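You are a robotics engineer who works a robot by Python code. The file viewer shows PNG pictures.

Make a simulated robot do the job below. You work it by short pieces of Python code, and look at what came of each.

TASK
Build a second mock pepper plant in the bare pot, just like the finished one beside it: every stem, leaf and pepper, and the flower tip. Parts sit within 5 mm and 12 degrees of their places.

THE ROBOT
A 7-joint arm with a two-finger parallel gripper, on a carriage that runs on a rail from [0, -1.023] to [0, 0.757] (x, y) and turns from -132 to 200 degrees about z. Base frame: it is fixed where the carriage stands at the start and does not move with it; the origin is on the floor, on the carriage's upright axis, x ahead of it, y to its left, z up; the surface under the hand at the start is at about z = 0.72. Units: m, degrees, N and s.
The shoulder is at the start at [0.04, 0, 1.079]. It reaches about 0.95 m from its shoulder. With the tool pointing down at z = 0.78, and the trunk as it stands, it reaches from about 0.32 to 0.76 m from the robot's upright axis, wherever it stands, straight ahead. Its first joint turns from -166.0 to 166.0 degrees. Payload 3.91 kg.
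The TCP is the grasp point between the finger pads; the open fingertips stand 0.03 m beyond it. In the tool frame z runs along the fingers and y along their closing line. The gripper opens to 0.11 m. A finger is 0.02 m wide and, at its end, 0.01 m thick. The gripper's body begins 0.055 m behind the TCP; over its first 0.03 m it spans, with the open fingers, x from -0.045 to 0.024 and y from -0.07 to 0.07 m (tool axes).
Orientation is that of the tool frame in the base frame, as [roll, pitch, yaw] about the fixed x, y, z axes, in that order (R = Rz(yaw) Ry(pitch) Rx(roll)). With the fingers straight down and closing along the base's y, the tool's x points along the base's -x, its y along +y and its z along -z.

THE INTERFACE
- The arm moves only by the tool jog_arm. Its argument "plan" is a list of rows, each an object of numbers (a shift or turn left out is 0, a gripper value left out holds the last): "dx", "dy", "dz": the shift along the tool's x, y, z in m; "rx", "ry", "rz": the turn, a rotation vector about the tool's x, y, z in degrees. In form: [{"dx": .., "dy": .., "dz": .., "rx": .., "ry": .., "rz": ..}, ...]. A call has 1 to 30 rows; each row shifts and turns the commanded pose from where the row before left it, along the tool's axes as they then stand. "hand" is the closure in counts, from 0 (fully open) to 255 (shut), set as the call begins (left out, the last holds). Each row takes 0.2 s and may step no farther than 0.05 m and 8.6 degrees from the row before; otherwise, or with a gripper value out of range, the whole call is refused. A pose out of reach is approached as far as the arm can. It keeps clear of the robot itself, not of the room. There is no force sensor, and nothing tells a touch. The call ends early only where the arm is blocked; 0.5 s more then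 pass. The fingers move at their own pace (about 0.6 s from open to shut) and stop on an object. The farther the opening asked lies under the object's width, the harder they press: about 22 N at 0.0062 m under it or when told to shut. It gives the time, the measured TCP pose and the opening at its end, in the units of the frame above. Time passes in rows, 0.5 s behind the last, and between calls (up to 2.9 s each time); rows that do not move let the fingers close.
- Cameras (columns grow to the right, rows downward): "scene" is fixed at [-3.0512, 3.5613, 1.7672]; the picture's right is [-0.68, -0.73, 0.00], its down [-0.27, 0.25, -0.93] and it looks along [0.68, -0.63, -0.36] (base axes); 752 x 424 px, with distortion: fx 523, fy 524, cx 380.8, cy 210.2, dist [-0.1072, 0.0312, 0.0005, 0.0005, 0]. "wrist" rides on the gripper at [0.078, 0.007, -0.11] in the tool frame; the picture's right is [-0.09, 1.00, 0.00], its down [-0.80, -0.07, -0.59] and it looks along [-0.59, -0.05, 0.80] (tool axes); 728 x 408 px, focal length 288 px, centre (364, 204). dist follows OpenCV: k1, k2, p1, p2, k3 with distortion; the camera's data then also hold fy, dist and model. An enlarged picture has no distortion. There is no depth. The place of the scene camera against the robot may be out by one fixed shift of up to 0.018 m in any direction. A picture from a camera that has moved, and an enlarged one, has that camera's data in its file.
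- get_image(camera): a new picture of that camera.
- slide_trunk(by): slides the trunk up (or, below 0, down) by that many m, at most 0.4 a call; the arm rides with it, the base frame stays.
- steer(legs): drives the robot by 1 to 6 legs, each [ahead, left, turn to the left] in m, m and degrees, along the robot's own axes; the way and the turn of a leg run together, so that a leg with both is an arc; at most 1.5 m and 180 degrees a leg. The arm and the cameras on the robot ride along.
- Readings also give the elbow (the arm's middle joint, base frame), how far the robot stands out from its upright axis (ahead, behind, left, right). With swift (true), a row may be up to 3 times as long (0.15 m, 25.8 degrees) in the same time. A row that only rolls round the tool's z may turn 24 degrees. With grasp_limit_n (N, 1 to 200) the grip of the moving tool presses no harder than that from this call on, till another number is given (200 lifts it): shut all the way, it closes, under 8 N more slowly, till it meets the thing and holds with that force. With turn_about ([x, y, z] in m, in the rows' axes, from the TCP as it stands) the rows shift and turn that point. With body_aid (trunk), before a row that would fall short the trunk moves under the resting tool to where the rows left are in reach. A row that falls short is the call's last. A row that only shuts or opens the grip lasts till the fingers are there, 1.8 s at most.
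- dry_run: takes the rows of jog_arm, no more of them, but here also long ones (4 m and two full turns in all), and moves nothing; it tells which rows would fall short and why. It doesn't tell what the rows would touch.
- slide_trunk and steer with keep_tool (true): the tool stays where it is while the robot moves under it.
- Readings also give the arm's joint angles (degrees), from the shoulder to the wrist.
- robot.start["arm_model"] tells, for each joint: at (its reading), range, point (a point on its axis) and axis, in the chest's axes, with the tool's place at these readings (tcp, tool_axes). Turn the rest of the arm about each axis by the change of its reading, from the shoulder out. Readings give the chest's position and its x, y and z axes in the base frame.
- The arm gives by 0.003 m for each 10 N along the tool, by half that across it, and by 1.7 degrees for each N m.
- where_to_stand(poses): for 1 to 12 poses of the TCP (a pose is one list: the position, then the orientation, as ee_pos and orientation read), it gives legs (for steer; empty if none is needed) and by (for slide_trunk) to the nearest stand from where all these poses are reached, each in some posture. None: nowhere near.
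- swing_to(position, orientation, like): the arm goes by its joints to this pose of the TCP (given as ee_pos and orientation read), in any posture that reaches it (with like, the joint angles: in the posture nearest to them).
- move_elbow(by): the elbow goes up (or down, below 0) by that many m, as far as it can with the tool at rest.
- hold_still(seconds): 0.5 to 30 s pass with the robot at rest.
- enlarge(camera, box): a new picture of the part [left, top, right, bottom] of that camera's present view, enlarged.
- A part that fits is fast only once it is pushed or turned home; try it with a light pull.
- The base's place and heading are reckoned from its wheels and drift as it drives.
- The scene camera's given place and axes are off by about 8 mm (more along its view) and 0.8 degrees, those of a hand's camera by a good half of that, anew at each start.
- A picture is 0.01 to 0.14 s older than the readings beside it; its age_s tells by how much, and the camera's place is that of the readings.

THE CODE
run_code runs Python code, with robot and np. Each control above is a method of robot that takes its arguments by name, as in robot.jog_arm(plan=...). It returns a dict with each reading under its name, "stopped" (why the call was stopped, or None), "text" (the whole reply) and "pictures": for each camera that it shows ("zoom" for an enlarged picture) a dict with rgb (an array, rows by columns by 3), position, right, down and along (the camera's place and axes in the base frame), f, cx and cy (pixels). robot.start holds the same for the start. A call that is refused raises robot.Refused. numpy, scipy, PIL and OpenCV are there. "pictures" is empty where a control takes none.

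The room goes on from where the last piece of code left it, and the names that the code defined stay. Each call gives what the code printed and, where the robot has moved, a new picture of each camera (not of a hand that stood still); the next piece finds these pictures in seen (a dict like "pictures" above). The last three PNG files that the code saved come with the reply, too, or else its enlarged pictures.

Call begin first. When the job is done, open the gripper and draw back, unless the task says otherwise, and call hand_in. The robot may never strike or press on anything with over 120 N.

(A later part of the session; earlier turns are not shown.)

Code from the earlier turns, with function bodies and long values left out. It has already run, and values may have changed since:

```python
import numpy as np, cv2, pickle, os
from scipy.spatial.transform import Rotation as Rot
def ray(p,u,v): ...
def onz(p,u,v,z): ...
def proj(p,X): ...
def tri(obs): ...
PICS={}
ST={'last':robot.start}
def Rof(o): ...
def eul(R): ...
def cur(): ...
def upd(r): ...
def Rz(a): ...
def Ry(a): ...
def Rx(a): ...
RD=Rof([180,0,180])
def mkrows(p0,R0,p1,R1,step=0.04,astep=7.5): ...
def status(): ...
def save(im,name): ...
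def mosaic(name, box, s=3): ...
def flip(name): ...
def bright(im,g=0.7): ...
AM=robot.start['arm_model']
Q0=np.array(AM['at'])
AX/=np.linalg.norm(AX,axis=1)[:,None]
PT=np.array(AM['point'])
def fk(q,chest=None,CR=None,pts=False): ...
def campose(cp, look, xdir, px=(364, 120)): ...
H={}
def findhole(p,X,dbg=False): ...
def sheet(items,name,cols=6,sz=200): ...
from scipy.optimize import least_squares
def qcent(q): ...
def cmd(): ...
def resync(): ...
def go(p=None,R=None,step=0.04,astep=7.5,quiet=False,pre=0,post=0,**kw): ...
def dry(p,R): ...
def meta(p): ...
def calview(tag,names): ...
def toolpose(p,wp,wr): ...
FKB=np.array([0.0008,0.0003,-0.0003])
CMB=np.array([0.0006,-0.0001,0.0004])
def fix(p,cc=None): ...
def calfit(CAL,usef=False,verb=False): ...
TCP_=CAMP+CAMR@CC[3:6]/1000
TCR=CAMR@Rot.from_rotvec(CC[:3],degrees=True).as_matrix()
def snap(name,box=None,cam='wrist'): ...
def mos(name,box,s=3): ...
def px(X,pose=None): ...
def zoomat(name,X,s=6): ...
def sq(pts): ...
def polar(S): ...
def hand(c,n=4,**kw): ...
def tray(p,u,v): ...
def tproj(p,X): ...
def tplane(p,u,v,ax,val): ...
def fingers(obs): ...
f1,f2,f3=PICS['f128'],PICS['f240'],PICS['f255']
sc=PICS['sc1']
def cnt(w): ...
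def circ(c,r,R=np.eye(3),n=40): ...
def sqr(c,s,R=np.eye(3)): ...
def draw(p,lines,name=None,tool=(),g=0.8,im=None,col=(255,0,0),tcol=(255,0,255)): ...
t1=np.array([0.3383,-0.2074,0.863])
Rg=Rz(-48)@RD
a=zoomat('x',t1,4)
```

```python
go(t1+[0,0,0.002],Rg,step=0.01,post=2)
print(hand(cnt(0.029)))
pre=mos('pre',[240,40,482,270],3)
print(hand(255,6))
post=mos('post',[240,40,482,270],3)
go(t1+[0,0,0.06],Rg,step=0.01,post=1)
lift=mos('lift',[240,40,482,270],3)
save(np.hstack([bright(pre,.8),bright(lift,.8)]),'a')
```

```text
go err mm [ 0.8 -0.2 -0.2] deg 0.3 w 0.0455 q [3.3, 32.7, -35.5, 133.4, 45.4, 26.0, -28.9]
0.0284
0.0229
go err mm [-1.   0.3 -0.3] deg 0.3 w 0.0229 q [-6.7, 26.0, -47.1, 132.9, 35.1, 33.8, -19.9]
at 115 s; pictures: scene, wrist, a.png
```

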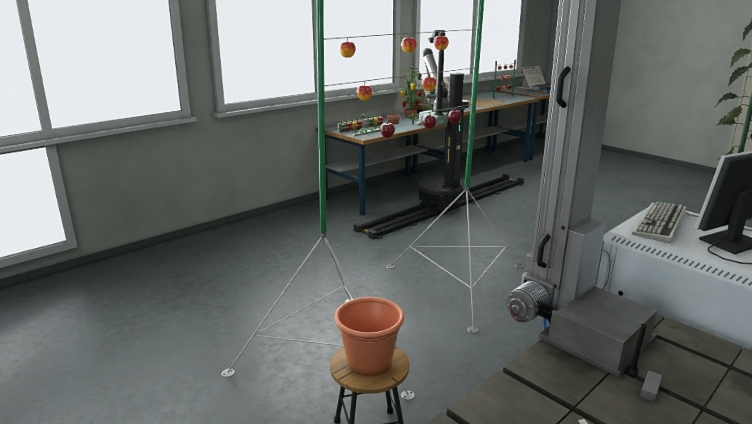

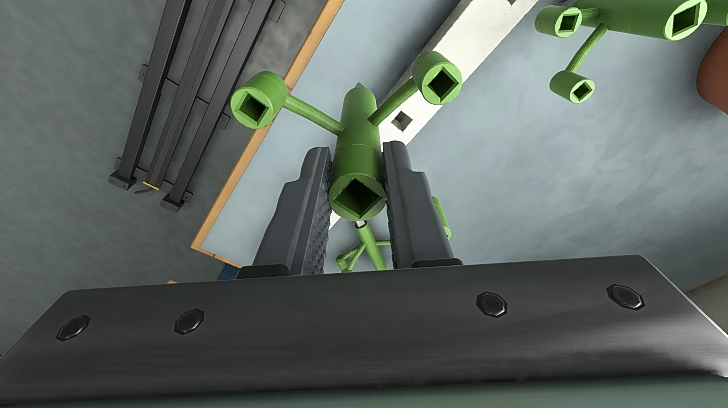

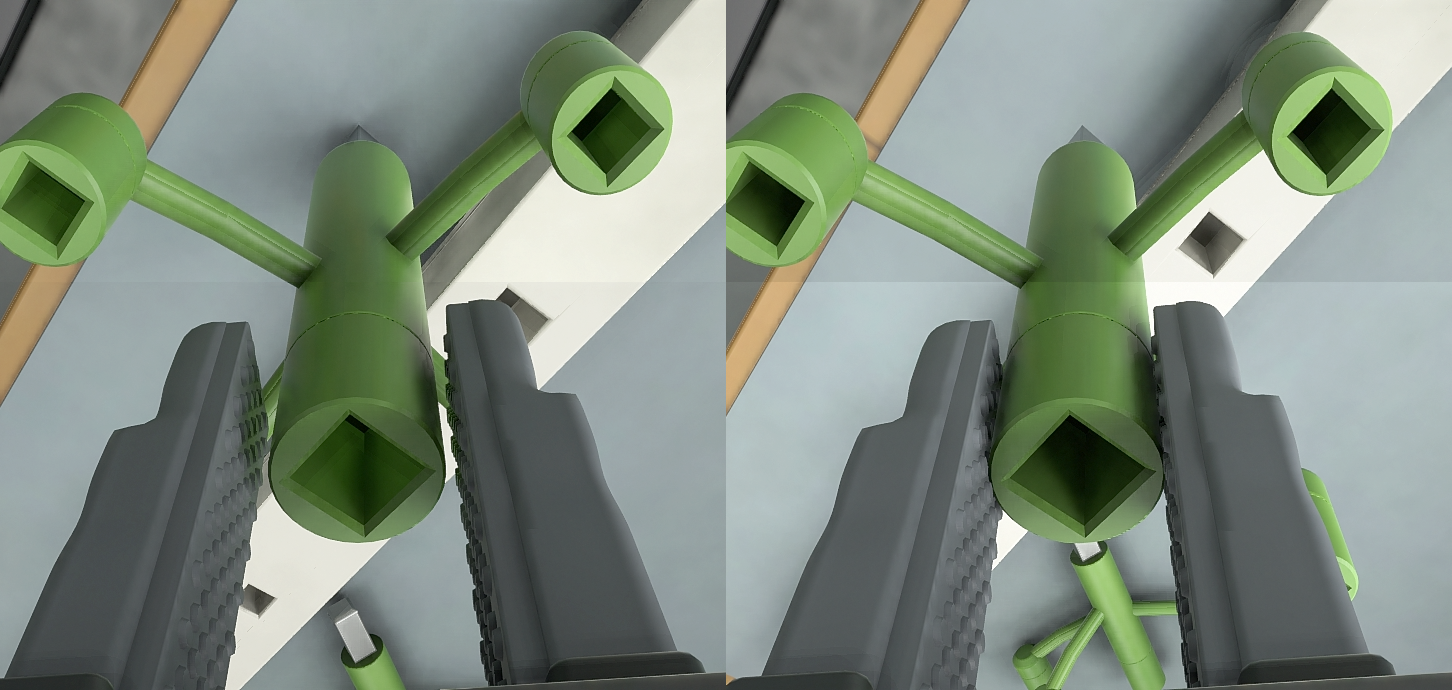

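```python
def corners(c,s,ang): return sqr(c,s,Rz(ang))[:4]
def armc(az,dz): return np.array([0.05*np.cos(np.radians(az)),0.05*np.sin(np.radians(az)),dz])
def fit_hand(p,pts,T0,prior=None,verb=True):
    # pts: list of (candidate local points (n,3), u, v); T0=(t,R) part in tool frame
    t0,R0=T0
    sel=[]
    for cand,u,v in pts:
        cand=np.atleast_2d(cand);d=np.linalg.norm(tproj(p,t0+cand@R0.T)-[u,v],axis=1);sel.append(cand[d.argmin()])
    sel=np.array(sel);uv=np.array([[u,v] for _,u,v in pts],float)
    prior=np.array([3,1,3,3,3,5.]) if prior is None else np.array(prior,float)
    def T(x): return t0+x[:3]/1000,Rot.from_rotvec(x[3:],degrees=True).as_matrix()@R0
    def res(x):
        t,R=T(x);return np.r_[((tproj(p,t+sel@R.T)-uv)/1.5).ravel(),x/prior]
    s=least_squares(res,np.zeros(6))
    if verb: print('delta',s.x.round(2),'sd',np.sqrt(np.diag(np.linalg.inv(s.jac.T@s.jac))).round(2),'res',(s.fun[:-6]*1.5).round(1))
    return T(s.x)
pt,Rt=post['tp'] if 'tp' in post else post['raw']['tp']
T0=(Rt.T@(t1-pt),Rt.T@Rz(-2.7));print(T0[0])
top=corners([0,0,0],0.0144,0)
pts=[(top,344,410),(top,428,472),(top,358,538),(top,274,475)]
ca=corners(armc(90,-0.020),0.0087,0);pts+=[(ca,u-726,v) for u,v in((1334,78),(1384,127),(1331,185),(1286,134))]
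cb=corners(armc(180,-0.011),0.0087,0);pts+=[(cb,u-726,v) for u,v in((750,153),(814,199),(780,257))]
T=fit_hand(lift,pts,T0);print(T[0],T[0]+T[1]@[0,0,-0.143])
print(tplane(lift,357,125,2,T[0][2]+0.142))
a=snap('x',[300,55,421,123]);save(bright(a),'a')
```

```text
[0.     0.0004 0.0024]
delta [-0.26 -0.47 -1.46 -2.14 -2.86 -0.74] sd [0.22 0.1  0.39 0.4  0.72 0.19] res [-2.4 -3.2  0.1 -2.4  1.5 -1.6  1.1  4.8  2.4  0.7  0.3  0.5  0.6 -2.1 -1.9  3.4 -1.   0.6 -0.8  1.9  0.4 -2.7]
[-0.0002 -0.0001  0.001 ] [-0.007   0.0056  0.1437]
[0.0095 0.0006 0.143 ]
Traceback (most recent call last):
  File "code29", line 26, in <module>
    a=snap('x',[300,55,421,123]);save(bright(a),'a')
  File "code21", line 30, in snap
    p=dict(p); meta(p)
               ~~~~^^^
  File "code19", line 32, in meta
    p['tool']=cur();p['cmd']=cmd();p['q']=ST['last']['joint angles'];p['fk']=fk(p['q']);p['w']=ST['last']['gripper_width']
                                                                             ~~^^^^^^^^
  File "code10", line 14, in fk
    return R@T0+t,R@TA
           ~^~~
ValueError: setting an array element with a sequence. The requested array has an inhomogeneous shape after 2 dimensions. The detected shape was (2, 3) + inhomogeneous part.
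at 115 s; pictures: 291_zoom.png
```

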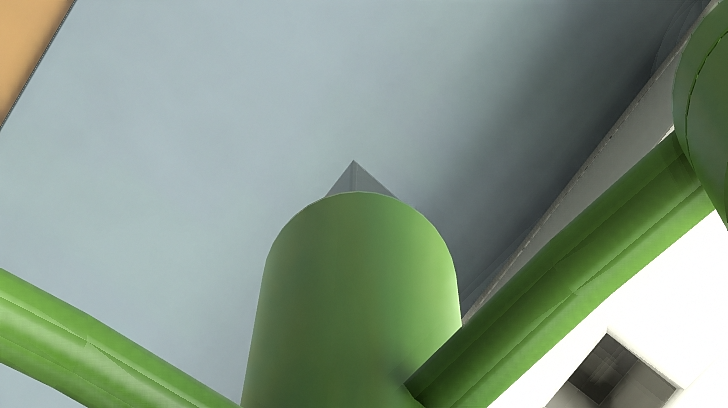

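```python
_T0=np.array(AM['tcp']);_TA=np.array(AM['tool_axes']).T;_AX=AX.copy();_PT=PT.copy();_Q0=Q0.copy()
def fk(q,chest=None,CR=None,pts=False):
    l=ST['last']
    if chest is None: chest=np.array(l['chest position']);CR=np.array(l['chest axes']).T
    R=CR.copy();t=chest.copy();J=[];A=[]
    for i in range(7):
        J.append(R@_PT[i]+t);A.append(R@_AX[i])
        Ri=Rot.from_rotvec(_AX[i]*np.radians(q[i]-_Q0[i])).as_matrix()
        t=t+R@(_PT[i]-Ri@_PT[i]);R=R@Ri
    if pts: return R@_T0+t,R@_TA,np.array(J),np.array(A)
    return R@_T0+t,R@_TA
Th=T0
def res(x):
    t=Th[0]+x[:3]/1000;R=Rot.from_rotvec(x[3:6],degrees=True).as_matrix()@Th[1]
    top=corners([0,0,0],x[6]/1000,0);ca=corners(armc(90,x[8]/1000),x[7]/1000,0);cb=corners(armc(180,x[9]/1000),x[7]/1000,0);pg=corners([0,0,-0.142],0.014,0)
    pts=[(top,344,410),(top,428,472),(top,358,538),(top,274,475),(pg,357,125)]+[(ca,u-726,v) for u,v in((1334,78),(1384,127),(1331,185),(1286,134))]+[(cb,u-726,v) for u,v in((750,153),(814,199),(780,257))]
    out=[]
    for c,u,v in pts:
        d=tproj(lift,t+c@R.T)-[u,v];out+=list(d[np.linalg.norm(d,axis=1).argmin()])
    return np.r_[out,x[:3]/np.array([.5,.3,.7])]
s=least_squares(res,[0,0,0,0,0,0,14.4,8.7,-20,-11]);print(s.x,s.fun.round(1))
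INH=(Th[0]+s.x[:3]/1000,Rot.from_rotvec(s.x[3:6],degrees=True).as_matrix()@Th[1]);print(INH[0],INH[0]+INH[1]@[0,0,-0.143])
```

```text
[ -1.0288  -0.3082  -0.5522  -0.3144   0.0173   0.493   14.6375   8.8982 -21.601  -11.3509] [ 1.1 -1.1  2.4 -1.7  1.8 -2.8  1.9  5.5  2.4 -0.1  2.7  1.  -1.2  1.4 -2.2 -2.2 -3.2  2.9 -3.1 -2.1  0.3  1.2 -0.8 -2.7 -2.1 -1.  -0.8]
[-0.001   0.0001  0.0019] [-0.0006  0.0012  0.1449]
at 115 s; pictures: none, as the robot has not moved
```

```python
POT=np.array([0.6185,0.0326,0.795]);PSI=26.0
def toolfor(T,local,world,Rw):
    # tool pose that puts the held part's local point at 'world' with part orientation Rw
    R=Rw@T[1].T; return np.array(world)-R@(T[0]+T[1]@np.array(local)),R
INH=(np.array([-0.0007,0.0001,0.002]),Rot.from_rotvec([-0.15,0.05,0.4],degrees=True).as_matrix()@Th[1]);print(INH[0]+INH[1]@[0,0,-0.143])
go(cmd()[0]*[1,1,0]+[0,0,1.03])
p,R=toolfor(INH,[0,0,-0.143],POT+[0,0,0.03],Rz(PSI));print(p,eul(R))
go([p[0],p[1],1.03],R)
go(p,R,step=0.02,post=2)
def showpeg(name,T,tipz,s,hole,hs,hang,z=6,extra=()):
    a=zoomat(name,hole,z)
    return a,draw(a,[sqr(hole,hs,Rz(hang))]+list(extra),name,tool=[T[0]+sqr([0,0,tipz],s)@T[1].T])
a,_=showpeg('a',INH,-0.143,0.014,POT,0.0173,26)
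p,R=toolfor(INH,[0,0,-0.143],POT+[0,0,0.004],Rz(PSI))
go(p,R,step=0.01,post=2)
b,_=showpeg('b',INH,-0.143,0.014,POT,0.0173,26)
```

```text
[-0.0003  0.0008  0.145 ]
go err mm [ 0.2 -0.7  1. ] deg 0.3 w 0.0229 q [-24.8, 11.8, -64.8, 127.4, 14.2, 48.4, -1.2]
[0.6178 0.0327 0.97  ] [-179.7377    0.1787  161.3132]
go err mm [-0.3  0.7  1.2] deg 0.26 w 0.0229 q [-29.9, 39.9, -40.9, 84.4, 27.0, 65.7, 2.9]
go err mm [-0.2  0.6  1.5] deg 0.19 w 0.0229 q [-28.4, 43.7, -38.0, 87.7, 29.3, 58.7, 1.2]
go err mm [-0.6 -0.7  0.8] deg 0.19 w 0.0229 q [-28.3, 46.0, -37.8, 88.8, 31.5, 56.1, -0.3]
at 120 s; pictures: scene, wrist, a.png, b.png
```

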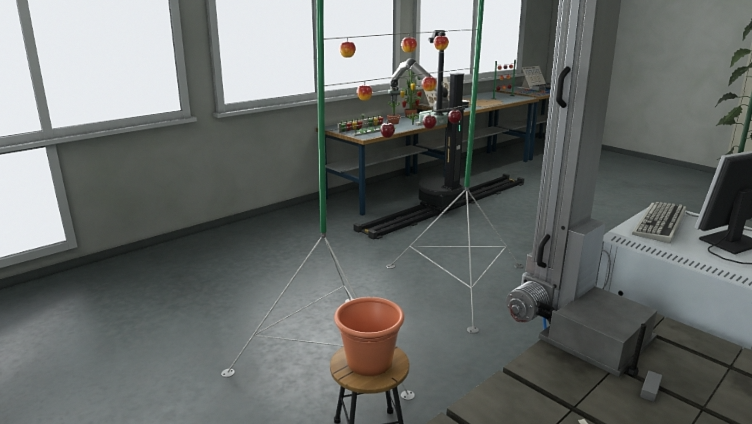

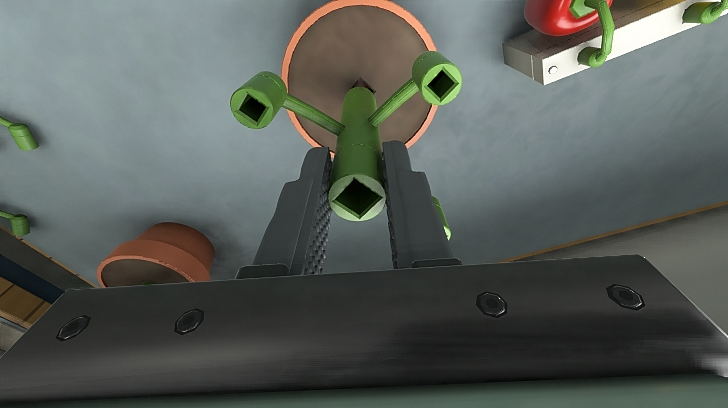

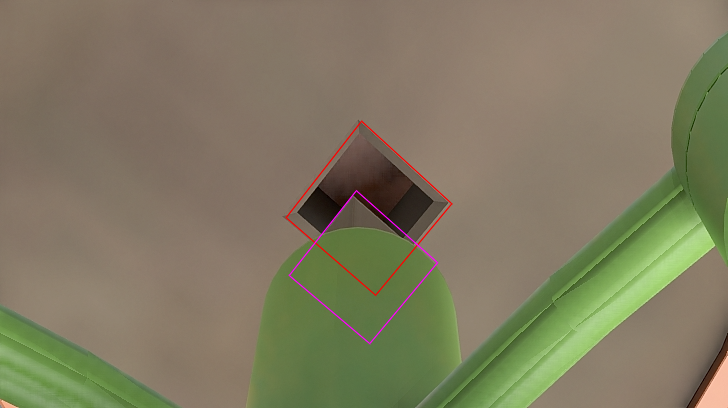

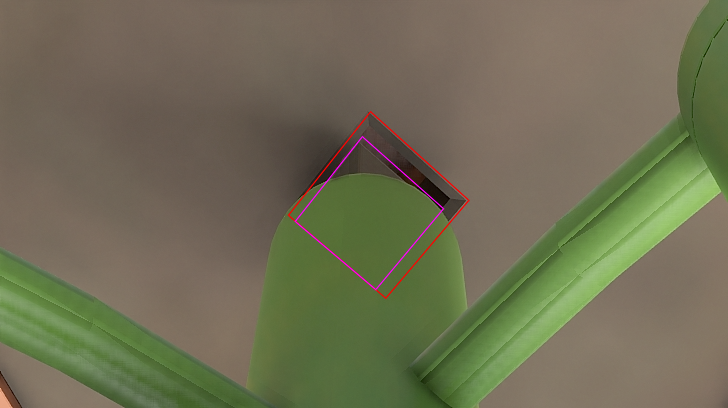

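```python
def tp(p): return p['raw']['tp'] if 'raw' in p else p['tp']
def t2w(p,X): t,R=tp(p);return t+np.array(X)@R.T
pc=t2w(b,tplane(b,359,141,2,0.1445));hc=onz(b,369,113,0.795)
dirc=np.array([np.cos(np.radians(161)),np.sin(np.radians(161)),0])
off=(hc-dirc*0.0173*0.7071)-(pc-dirc*0.014*0.7071);print(pc,hc,off*1000)
def est():
    # fused present tool position (readings only)
    l=ST['last'];return (np.array(l['ee_pos'])+fk(l['joint angles'])[0]-FKB)/2
def dev(): return ((est()-cmd()[0]+CMB)*1000).round(1)
p=cmd()[0]+[off[0],off[1],0];go(p,post=1)
b,_=showpeg('b',INH,-0.143,0.014,POT,0.0173,26)
for dz in (0.006,0.012,0.018):
    go(p-[0,0,dz],step=0.003,quiet=True);print(dz,dev(),ST['last']['orientation'])
    if dev()[2]>2: break
a,_=showpeg('a',INH,-0.143,0.014,POT,0.0173,26)
```

```text
[0.6086 0.0343 0.7999] [0.607  0.0363 0.795 ] [ 0.6219  1.3142 -4.8765]
go err mm [-1.2  0.1 -0.8] deg 0.23 w 0.0229 q [-28.4, 46.0, -37.7, 88.6, 31.5, 56.2, -0.1]
0.006 [-0.7 -0.   1.4] [-179.6, 0.2, 161.5]
0.012 [-0.8 -0.8 -0.1] [-179.5, 0.1, 161.5]
0.018 [-0.6 -0.5  1.1] [-179.5, 0.2, 161.5]
at 124 s; pictures: scene, wrist, b.png, a.png
```

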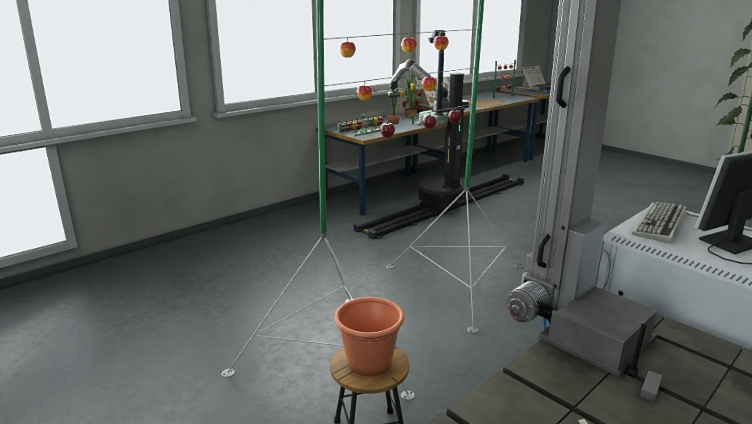

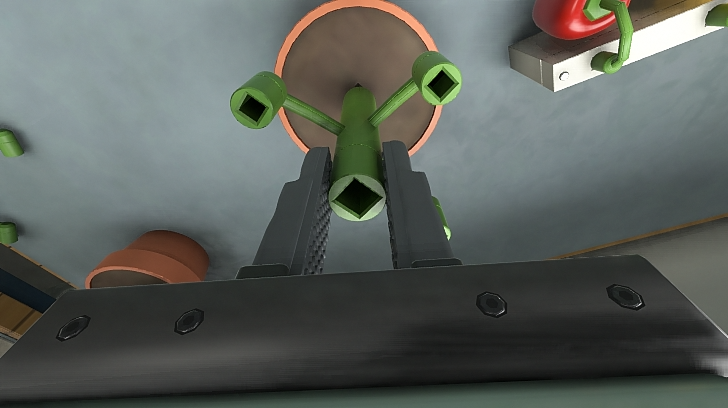

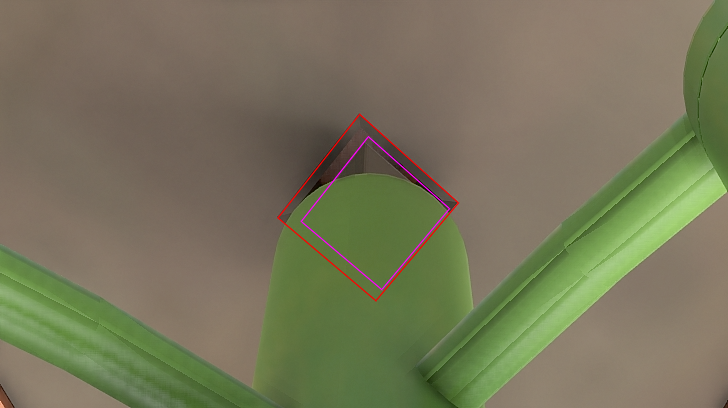

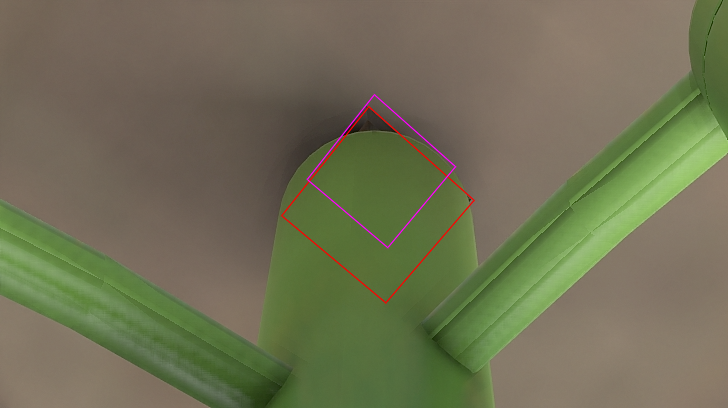

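```python
for i in range(9):
    go(cmd()[0]-[0,0,0.002],quiet=True);d=dev();print(cmd()[0][2].round(4),est()[2].round(4),d,ST['last']['orientation'],ST['last']['gripper_width'])
    if d[2]>4.5: break
a=mos('seat',[240,40,482,270],3);save(np.hstack([bright(lift,.8),bright(a,.8)]),'a')
```

```text
0.924 0.9252 [-0.3 -0.7  1.6] [-179.5, 0.2, 161.5] 0.0229
0.922 0.9225 [-0.6 -0.7  0.9] [-179.6, 0.2, 161.5] 0.0229
0.92 0.921 [-0.3 -0.9  1.4] [-179.6, 0.2, 161.5] 0.0229
0.918 0.9184 [-0.7 -0.7  0.8] [-179.6, 0.2, 161.5] 0.0229
0.916 0.9174 [-0.4 -0.7  1.8] [-179.6, 0.2, 161.5] 0.0229
go err mm [-0.8 -0.2  3.7] deg 0.23 w 0.0229 q [-27.3, 48.2, -36.1, 89.2, 32.7, 53.3, -1.0]
0.914 0.9176 [-0.5 -1.3  4. ] [-179.7, 0.3, 161.5] 0.0229
go err mm [-0.7 -0.4  5.7] deg 0.23 w 0.0229 q [-27.2, 48.3, -36.0, 89.1, 32.8, 53.4, -1.1]
0.912 0.9173 [-0.5 -1.2  5.7] [-179.8, 0.3, 161.5] 0.0229
at 128 s; pictures: scene, wrist, a.png
```

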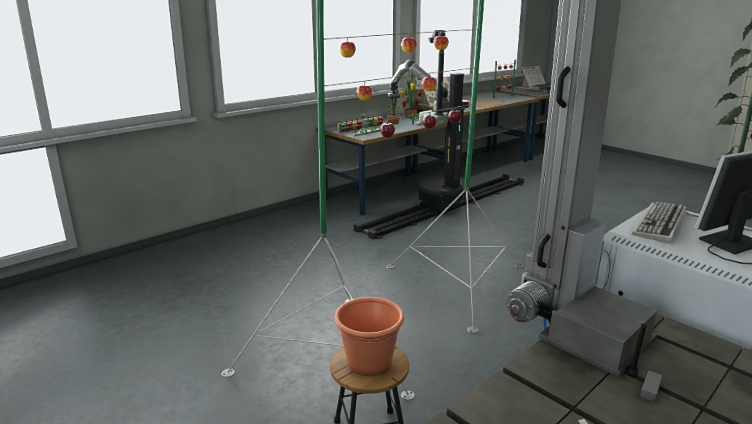

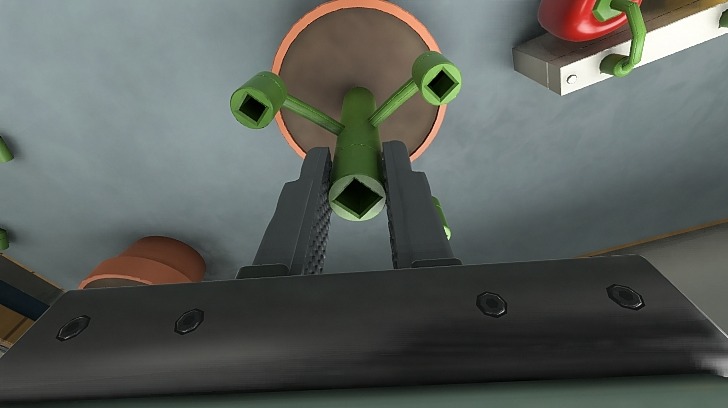

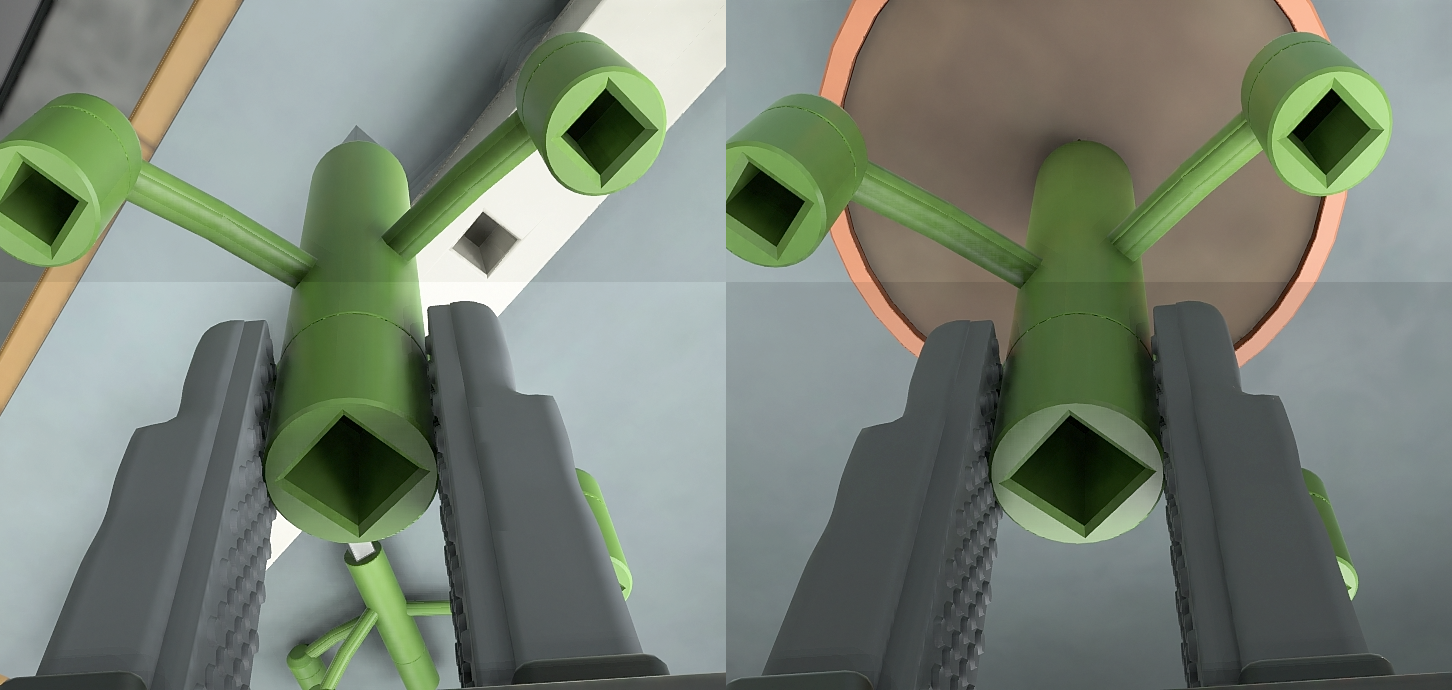

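```python
for z in (0.915,0.917,0.919,0.9205):
    go(np.r_[cmd()[0][:2],z],quiet=True,post=1);print(z,est()[2].round(4),fk(ST['last']['joint angles'])[0][2].round(4),dev())
a=zoomat('x',POT,6);save(bright(a),'a')
```

```text
0.915 0.9174 0.9169 [-0.2 -1.2  2.8]
0.917 0.9181 0.9177 [-0.5 -1.4  1.5]
0.919 0.9204 0.9199 [ 0.2 -1.2  1.8]
0.9205 0.9211 0.9208 [ 0.2 -1.1  1. ]
at 130 s; pictures: scene, wrist, a.png
```

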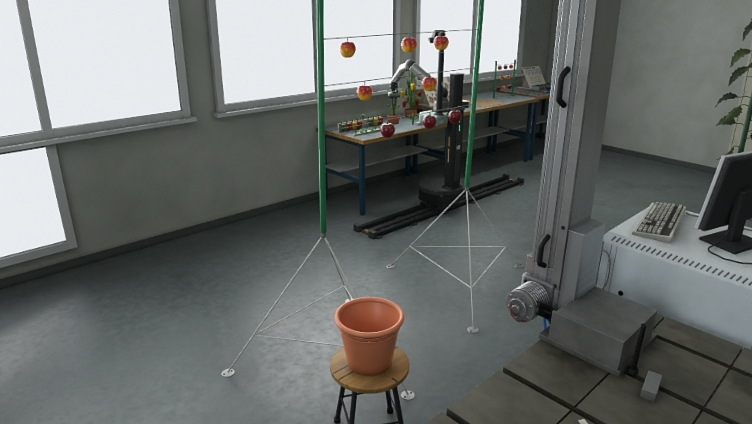

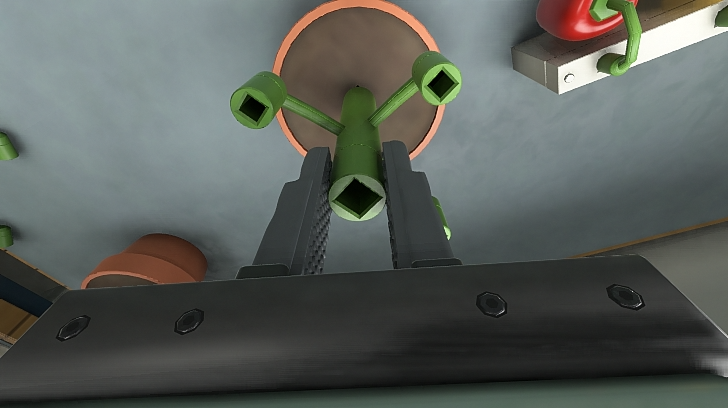

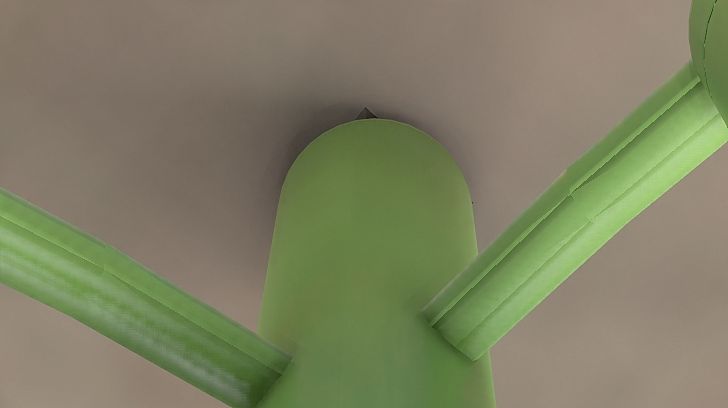

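```python
def fz(): return round(float(fk(ST['last']['joint angles'])[0][2]),4)
for z in (0.916,0.913,0.911,0.909,0.907):
    go(np.r_[cmd()[0][:2],z],quiet=True,post=1);print(z,est()[2].round(4),fz(),dev())
a=mos('seat2',[240,40,482,270],3);save(np.hstack([bright(PICS['seat'],.8),bright(a,.8)]),'a')
for z in (0.912,0.916,0.918,0.920):
    go(np.r_[cmd()[0][:2],z],quiet=True,post=1);print(z,est()[2].round(4),fz(),dev())
```

```text
0.916 0.9166 0.9166 [ 0.1 -1.1  1. ]
go err mm [-0.2 -0.5  3.2] deg 0.26 w 0.0229 q [-27.2, 48.3, -35.9, 89.0, 32.5, 53.4, -0.8]
0.913 0.9165 0.9166 [-0.1 -1.2  3.9]
go err mm [-0.2 -0.8  5.2] deg 0.29 w 0.0229 q [-27.0, 48.3, -35.8, 89.0, 32.6, 53.5, -0.9]
0.911 0.9164 0.9164 [-0.4 -1.   5.8]
go err mm [ 0.4 -0.7  7.1] deg 0.32 w 0.0228 q [-27.0, 48.4, -35.8, 88.7, 32.5, 53.6, -0.7]
0.909 0.9167 0.917 [ 0.5 -0.8  8.1]
go err mm [-0.3 -0.6  9.5] deg 0.33 w 0.0229 q [-27.1, 48.3, -35.8, 89.1, 32.6, 53.1, -0.9]
0.907 0.9163 0.9159 [-0.3 -0.8  9.7]
go err mm [-0.  -0.6  4.5] deg 0.23 w 0.0229 q [-27.0, 48.2, -35.7, 89.0, 32.5, 53.3, -0.8]
0.912 0.9166 0.9165 [ 0.1 -1.   5. ]
0.916 0.9169 0.9169 [-0.6 -0.9  1.3]
0.918 0.9189 0.9184 [ 0.3 -1.3  1.3]
0.92 0.9206 0.92 [-0.5 -0.7  1. ]
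at 135 s; pictures: scene, wrist, a.png
```

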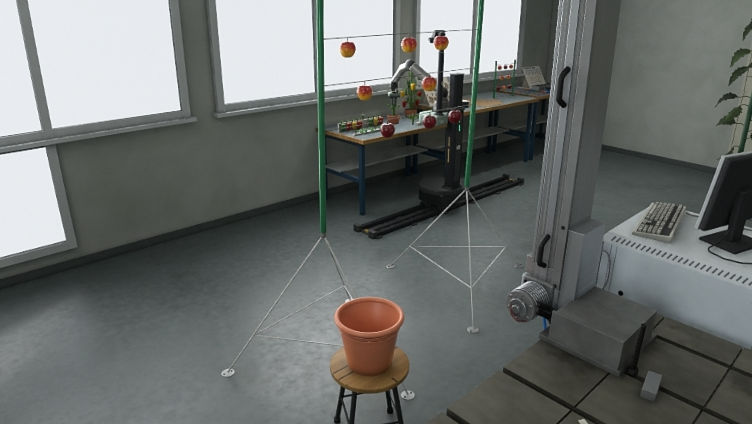

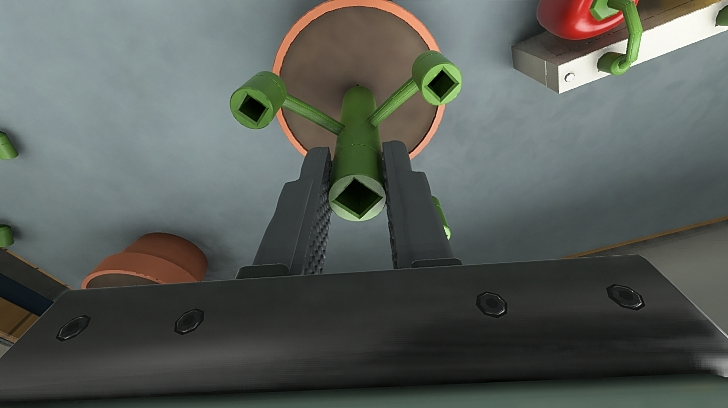

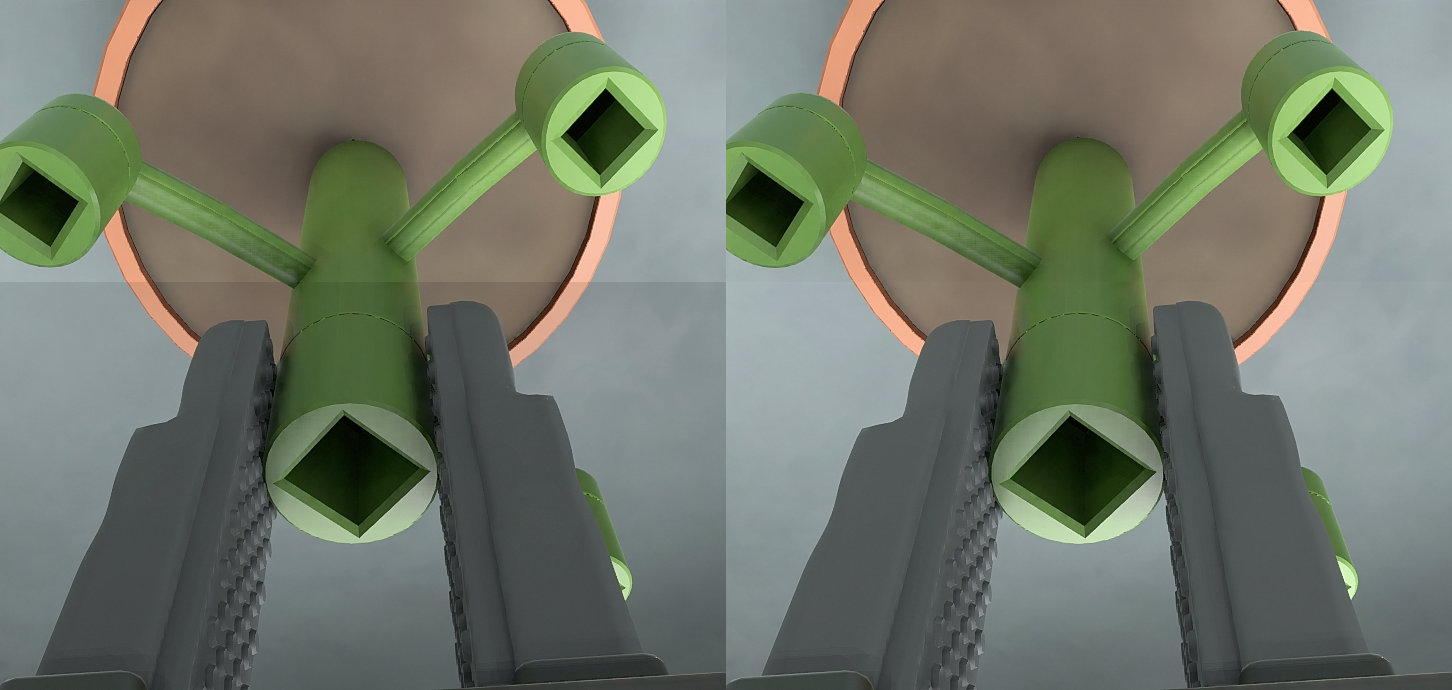

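```python
go(np.r_[cmd()[0][:2]+[-0.0003,-0.0008],0.9145],quiet=True,post=1);print(dev())
print(hand(cnt(0.045),5))
go(cmd()[0]+[0,0,0.06],step=0.015,post=1)
a=mos('t1a',[230,20,490,250],3)
hand(0)
go([0.47,0.06,0.98],Rz(-10)@Ry(-20)@RD)
go([0.47,0.08,0.90],Rz(-15)@Ry(-35)@RD,post=2)
b=mos('t1b',[250,0,490,270],4);
save(bright(a,.8),'a');save(bright(b,.8),'b')
```

```text
go err mm [1.2 1.3 2.5] deg 0.41 w 0.0229 q [-27.0, 48.0, -35.6, 89.4, 32.4, 52.9, -0.9]
[0.4 0.  2.7]
0.045
go err mm [-0.9  0.   0.9] deg 0.46 w 0.045 q [-29.0, 43.5, -38.9, 87.8, 30.0, 59.0, 0.8]
go err mm [-0.7 -0.4 -0.5] deg 0.36 w 0.1101 q [-52.4, 18.1, -45.9, 130.7, 20.8, 18.2, 1.3]
go err mm [ 0.7 -0.2  0.7] deg 0.31 w 0.1101 q [-45.5, 29.3, -28.9, 138.4, 29.5, -15.0, 7.8]
at 141 s; pictures: scene, wrist, a.png, b.png
```

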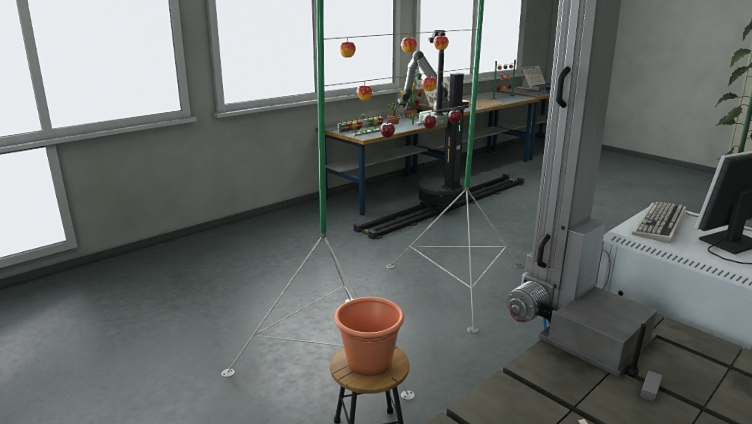

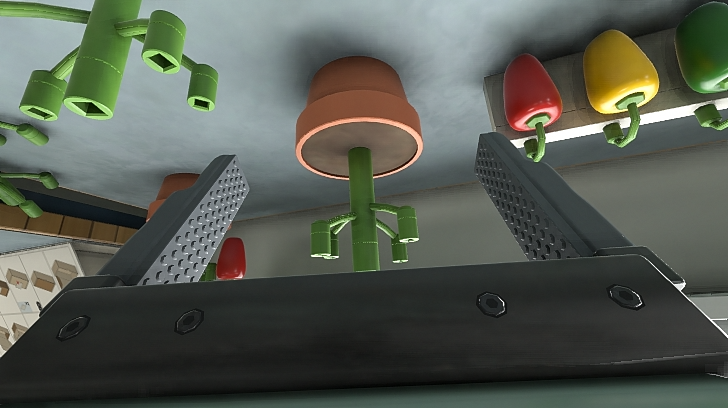

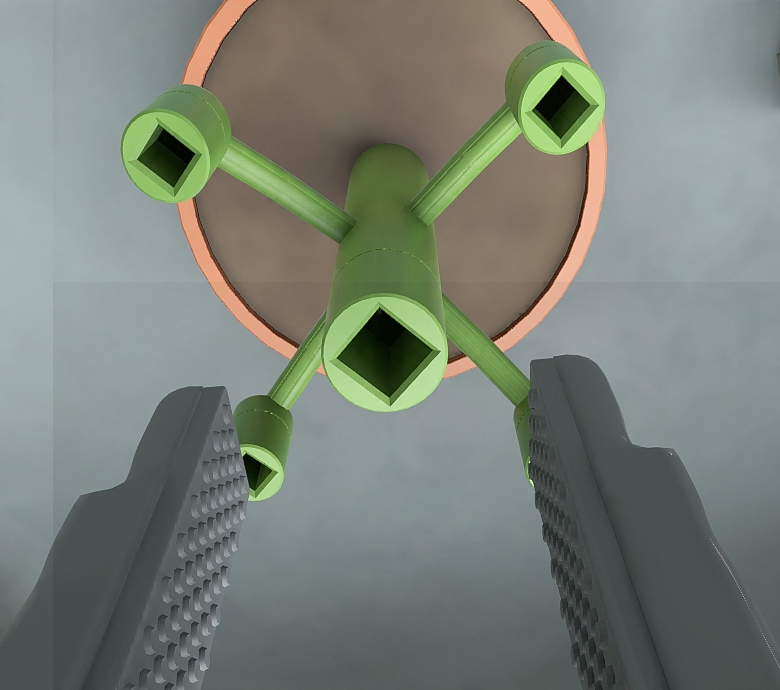

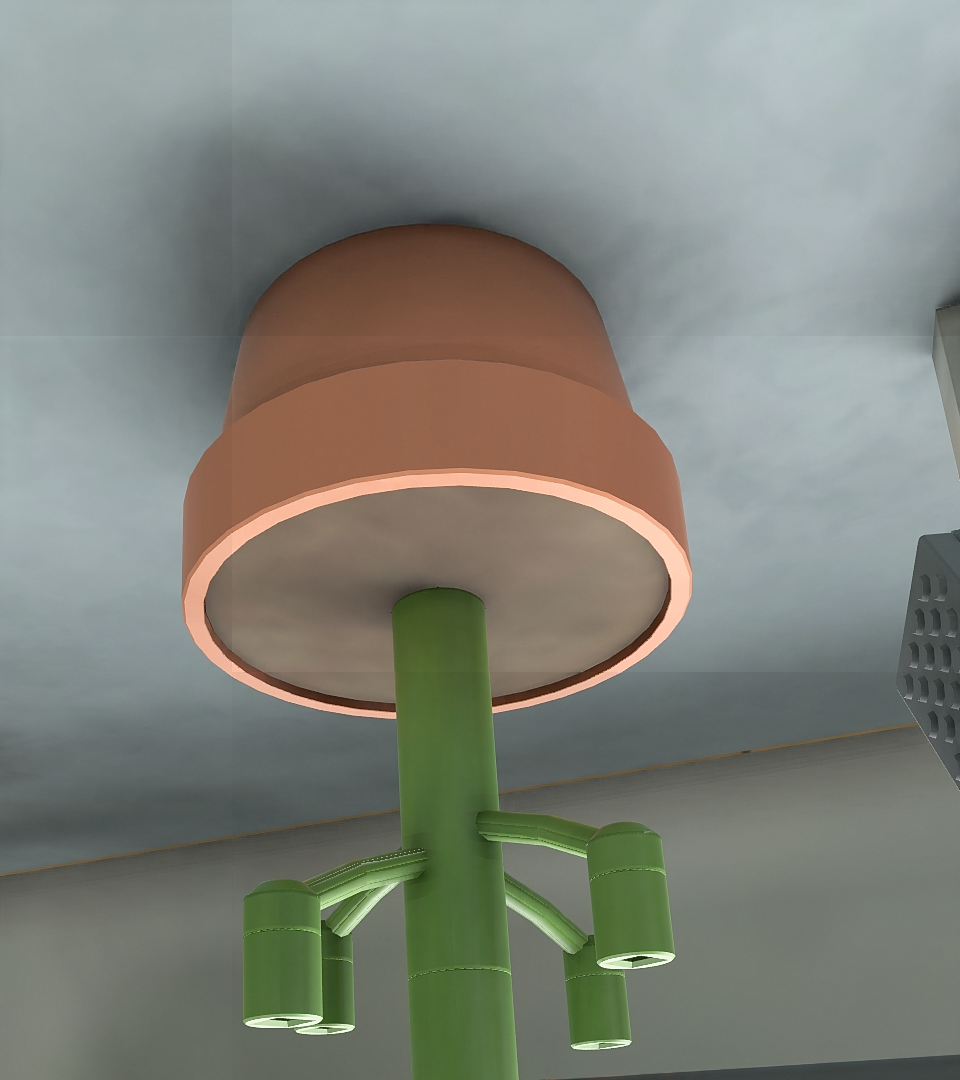

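```python
go([0.47,0.08,1.05],RD)
def rebase(n=6):
    # re-estimate the commanded pose after the base or trunk has moved
    ps=[];Rs=[]
    for i in range(n):
        s=0.004*(1 if i%2==0 else -1)
        upd(robot.jog_arm(plan=[dict(dx=s,dy=s,dz=-s),dict(dx=-s,dy=-s,dz=s),dict(dx=0.)]))
        ps.append(est());Rs.append(cur()[1])
    ST['cmd']=(np.mean(ps,0)+CMB,Rot.from_matrix(Rs).mean().as_matrix());print('rebased',ST['cmd'][0],eul(ST['cmd'][1]),np.std(ps,0)*1000)
print(ST['last']['chest position'],ST['last']['robot x, y, heading'])
r=upd(robot.steer(legs=[[0,0.2,0]]));print(r['text'])
rebase()
```

```text
go err mm [-1.6  0.5  1.8] deg 0.17 w 0.1101 q [-53.0, 19.1, -50.1, 113.2, 18.0, 55.4, -6.0]
[0.0005, 0.0004, 1.0795] [-0.0001, -0.001, -0.1]
clock: 144.9
ee_pos: [0.4698, 0.2822, 1.0513]
orientation: [-180.0, 0.0, -179.8]
gripper_width: 0.1101
joint angles: [-53.1, 19.2, -50.1, 113.3, 17.9, 55.3, -5.8]
elbow: [0.1508, 0.3024, 1.4294]
trunk travel left (down, up): [-0.525, 0.065]
robot x, y, heading: [0.0008, 0.1996, 0.0]
stands out: [0.517, 0.209, 0.766, 1.434]
chest position: [-0.0015, 0.2001, 1.0798]
chest axes: [[1.0, 0.0016, 0.0], [-0.0016, 1.0, 0.0], [0.0, 0.0, 1.0]]
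rebased [0.4692 0.2832 1.052 ] [-180.      0.05 -179.8 ] [0.2057 0.2393 0.2537]
at 150 s; pictures: scene, wrist
```

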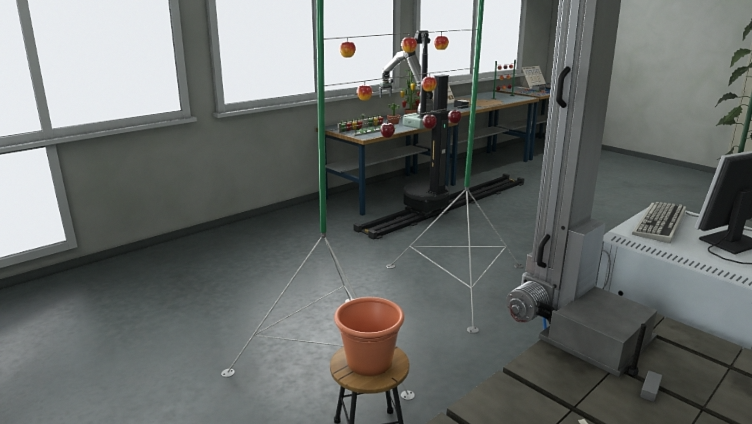

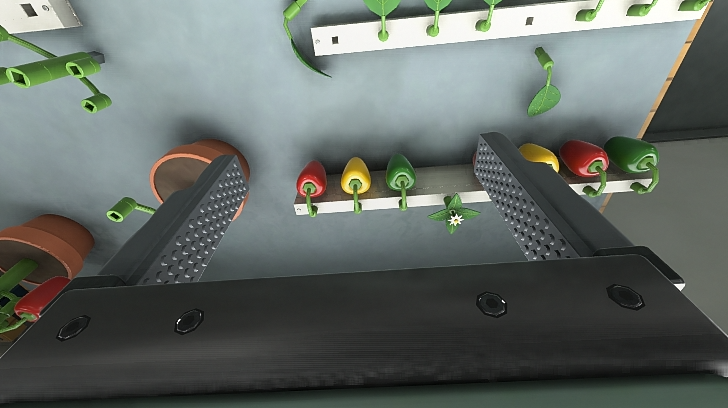

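```python
def landmark(n):
    p=zoomat('lm',H[n]);h=findhole(p,H[n]) if p else None
    if h is None: print(n,'not found');return
    X=onz(p,*h[0],H[n][2]);print(n,'shift mm',((X-H[n])*1000).round(1));return X-H[n]
landmark('L0');landmark('L4')
go([0.55,0.33,0.96],Ry(-10)@RD,post=2)
a=mos('pr1',[130,60,600,260],3);save(bright(a,.8),'a')
go([0.66,0.33,0.96],Ry(10)@RD,post=2)
b=mos('pr2',[130,40,600,240],3);save(bright(b,.8),'b')
```

```text
L0 shift mm [-0.3  0.4 -0. ]
L4 shift mm [-0.3  0.6  0. ]
go err mm [ 0.  -1.1 -1.6] deg 0.14 w 0.1101 q [-46.0, 34.8, -40.2, 107.6, 32.1, 38.5, -11.4]
go err mm [-0.3 -0.2  0.3] deg 0.22 w 0.1101 q [-27.9, 57.2, -34.9, 62.2, 30.1, 78.8, -4.6]
at 153 s; pictures: scene, wrist, a.png, b.png
```

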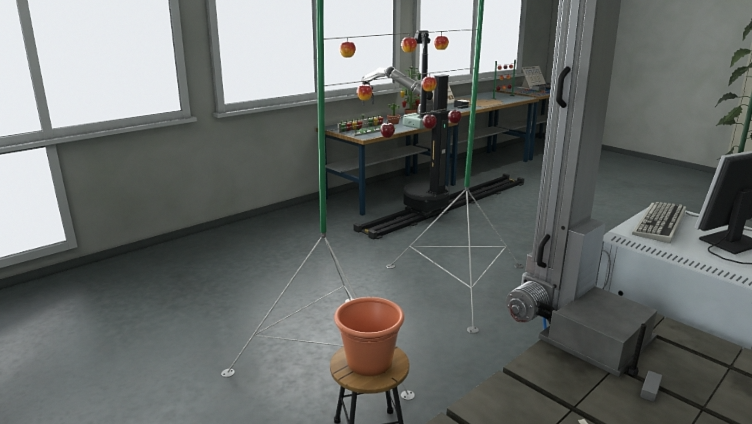

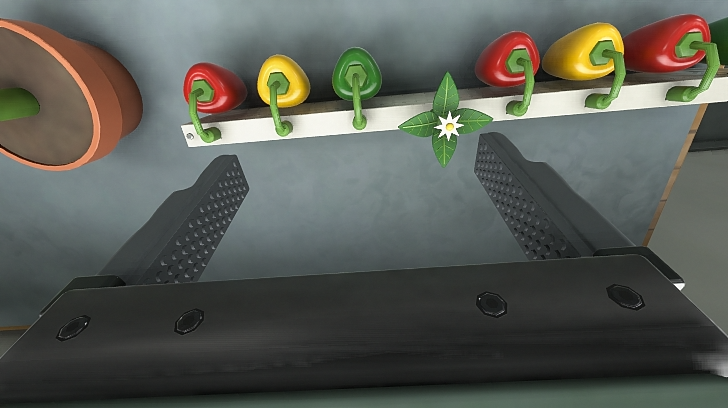

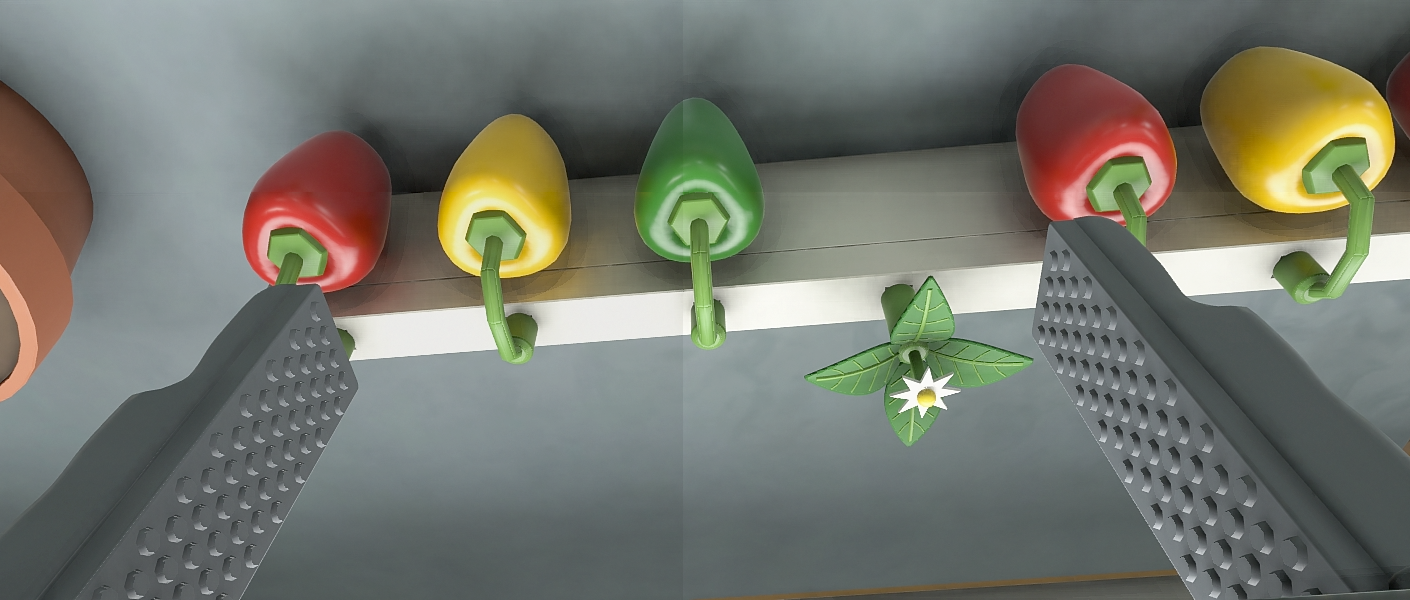

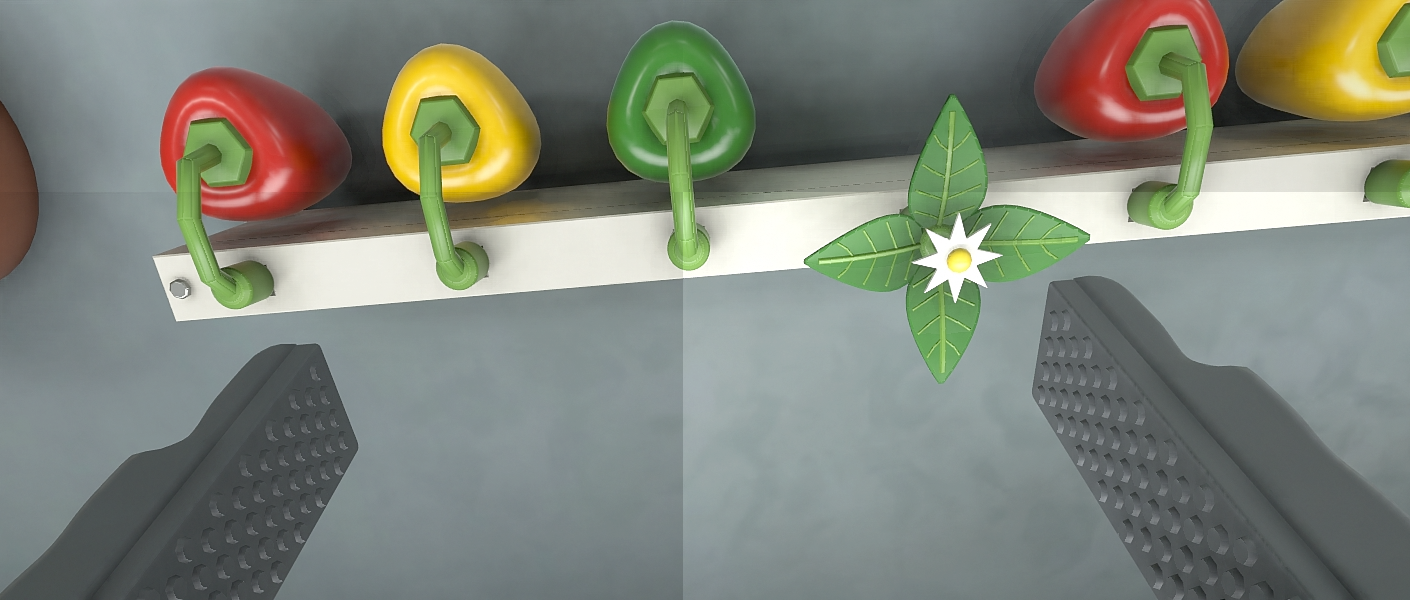

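```python
a,b=PICS['pr1'],PICS['pr2']
for n,u,v in(('P1',(517,348),(457,270)),('P2',(709,334),(691,251)),('fl',(926,398),(958,260)),('ft1',(806,378),(805,262)),('ft2',(931,277),(951,94)),('ft3',(1033,361),(1090,238)),('ft4',(908,446),(941,383))): print(n,tri([(a,*u),(b,*v)]))
zz=tri([(a,709,334),(b,691,251)])[0][2]
print(onz(b,234,287,zz),onz(b,1170,208,zz),onz(a,1311,287,zz))
ST['yaw']=0.
def goy(p,yaw,tilt=None,**kw):
    # move with the tool down to an unwrapped yaw (leaf direction = -tool x)
    p0,R0=cmd();y0=ST['yaw'];p=p0 if p is None else np.array(p,float)
    y0+=(np.degrees(np.arctan2(-R0[1,0],-R0[0,0]))-y0+180)%360-180 if abs(R0[2,0])<0.9 else 0
    n=int(np.ceil(abs(yaw-y0)/120-1e-9)) or 1
    for i in range(1,n+1):
        R=Rz(y0+(yaw-y0)*i/n)@(RD if (tilt is None or i<n) else tilt@RD)
        r=go(p0+(p-p0)*i/n,R,**(kw if i==n else dict(quiet=True)))
    ST['yaw']=yaw;return r
go([0.55,0.33,0.96],RD)
goy([0.47,0.36,0.90],120)
print(ST['last']['text'])
print(dry([0.45,0.312,0.82],Rz(180)@RD))
```

```text
P1 (array([0.6591, 0.2616, 0.8123]), [0.6, 0.6])
P2 (array([0.6597, 0.3283, 0.812 ]), [0.1, 0.1])
fl (array([0.66  , 0.3938, 0.8499]), [0.1, 0.1])
ft1 (array([0.6601, 0.3584, 0.8368]), [0.2, 0.2])
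ft2 (array([0.624, 0.394, 0.837]), [0.2, 0.2])
ft3 (array([0.6604, 0.4301, 0.8366]), [0.0, 0.0])
ft4 (array([0.6959, 0.394 , 0.837 ]), [0.1, 0.1])
[0.6585 0.1952 0.812 ] [0.6595 0.4611 0.812 ] [0.6596 0.5272 0.812 ]
go err mm [ 0.8 -1.9 -2.2] deg 0.14 w 0.1101 q [-43.1, 38.8, -40.0, 100.2, 30.6, 52.4, -9.9]
go err mm [-0.3 -1.2  0.9] deg 0.33 w 0.1101 q [-26.8, 31.4, -8.1, 115.6, 7.5, 33.4, -106.3]
clock: 158.5
ee_pos: [0.4697, 0.3588, 0.9009]
orientation: [-179.9, -0.3, -60.1]
gripper_width: 0.1101
joint angles: [-26.8, 31.4, -8.1, 115.6, 7.5, 33.4, -106.3]
elbow: [0.2466, 0.3009, 1.384]
joints allow a turn about the tool's z of: [330.0, -130.0]
trunk travel left (down, up): [-0.525, 0.065]
robot x, y, heading: [-0.0001, 0.204, 0.0]
stands out: [0.537, 0.209, 0.766, 1.435]
chest position: [0.0002, 0.2013, 1.0805]
chest axes: [[1.0, 0.0017, 0.0001], [-0.0017, 1.0, 0.0001], [-0.0001, -0.0001, 1.0]]
every row is in reach
at 159 s; pictures: scene, wrist
```

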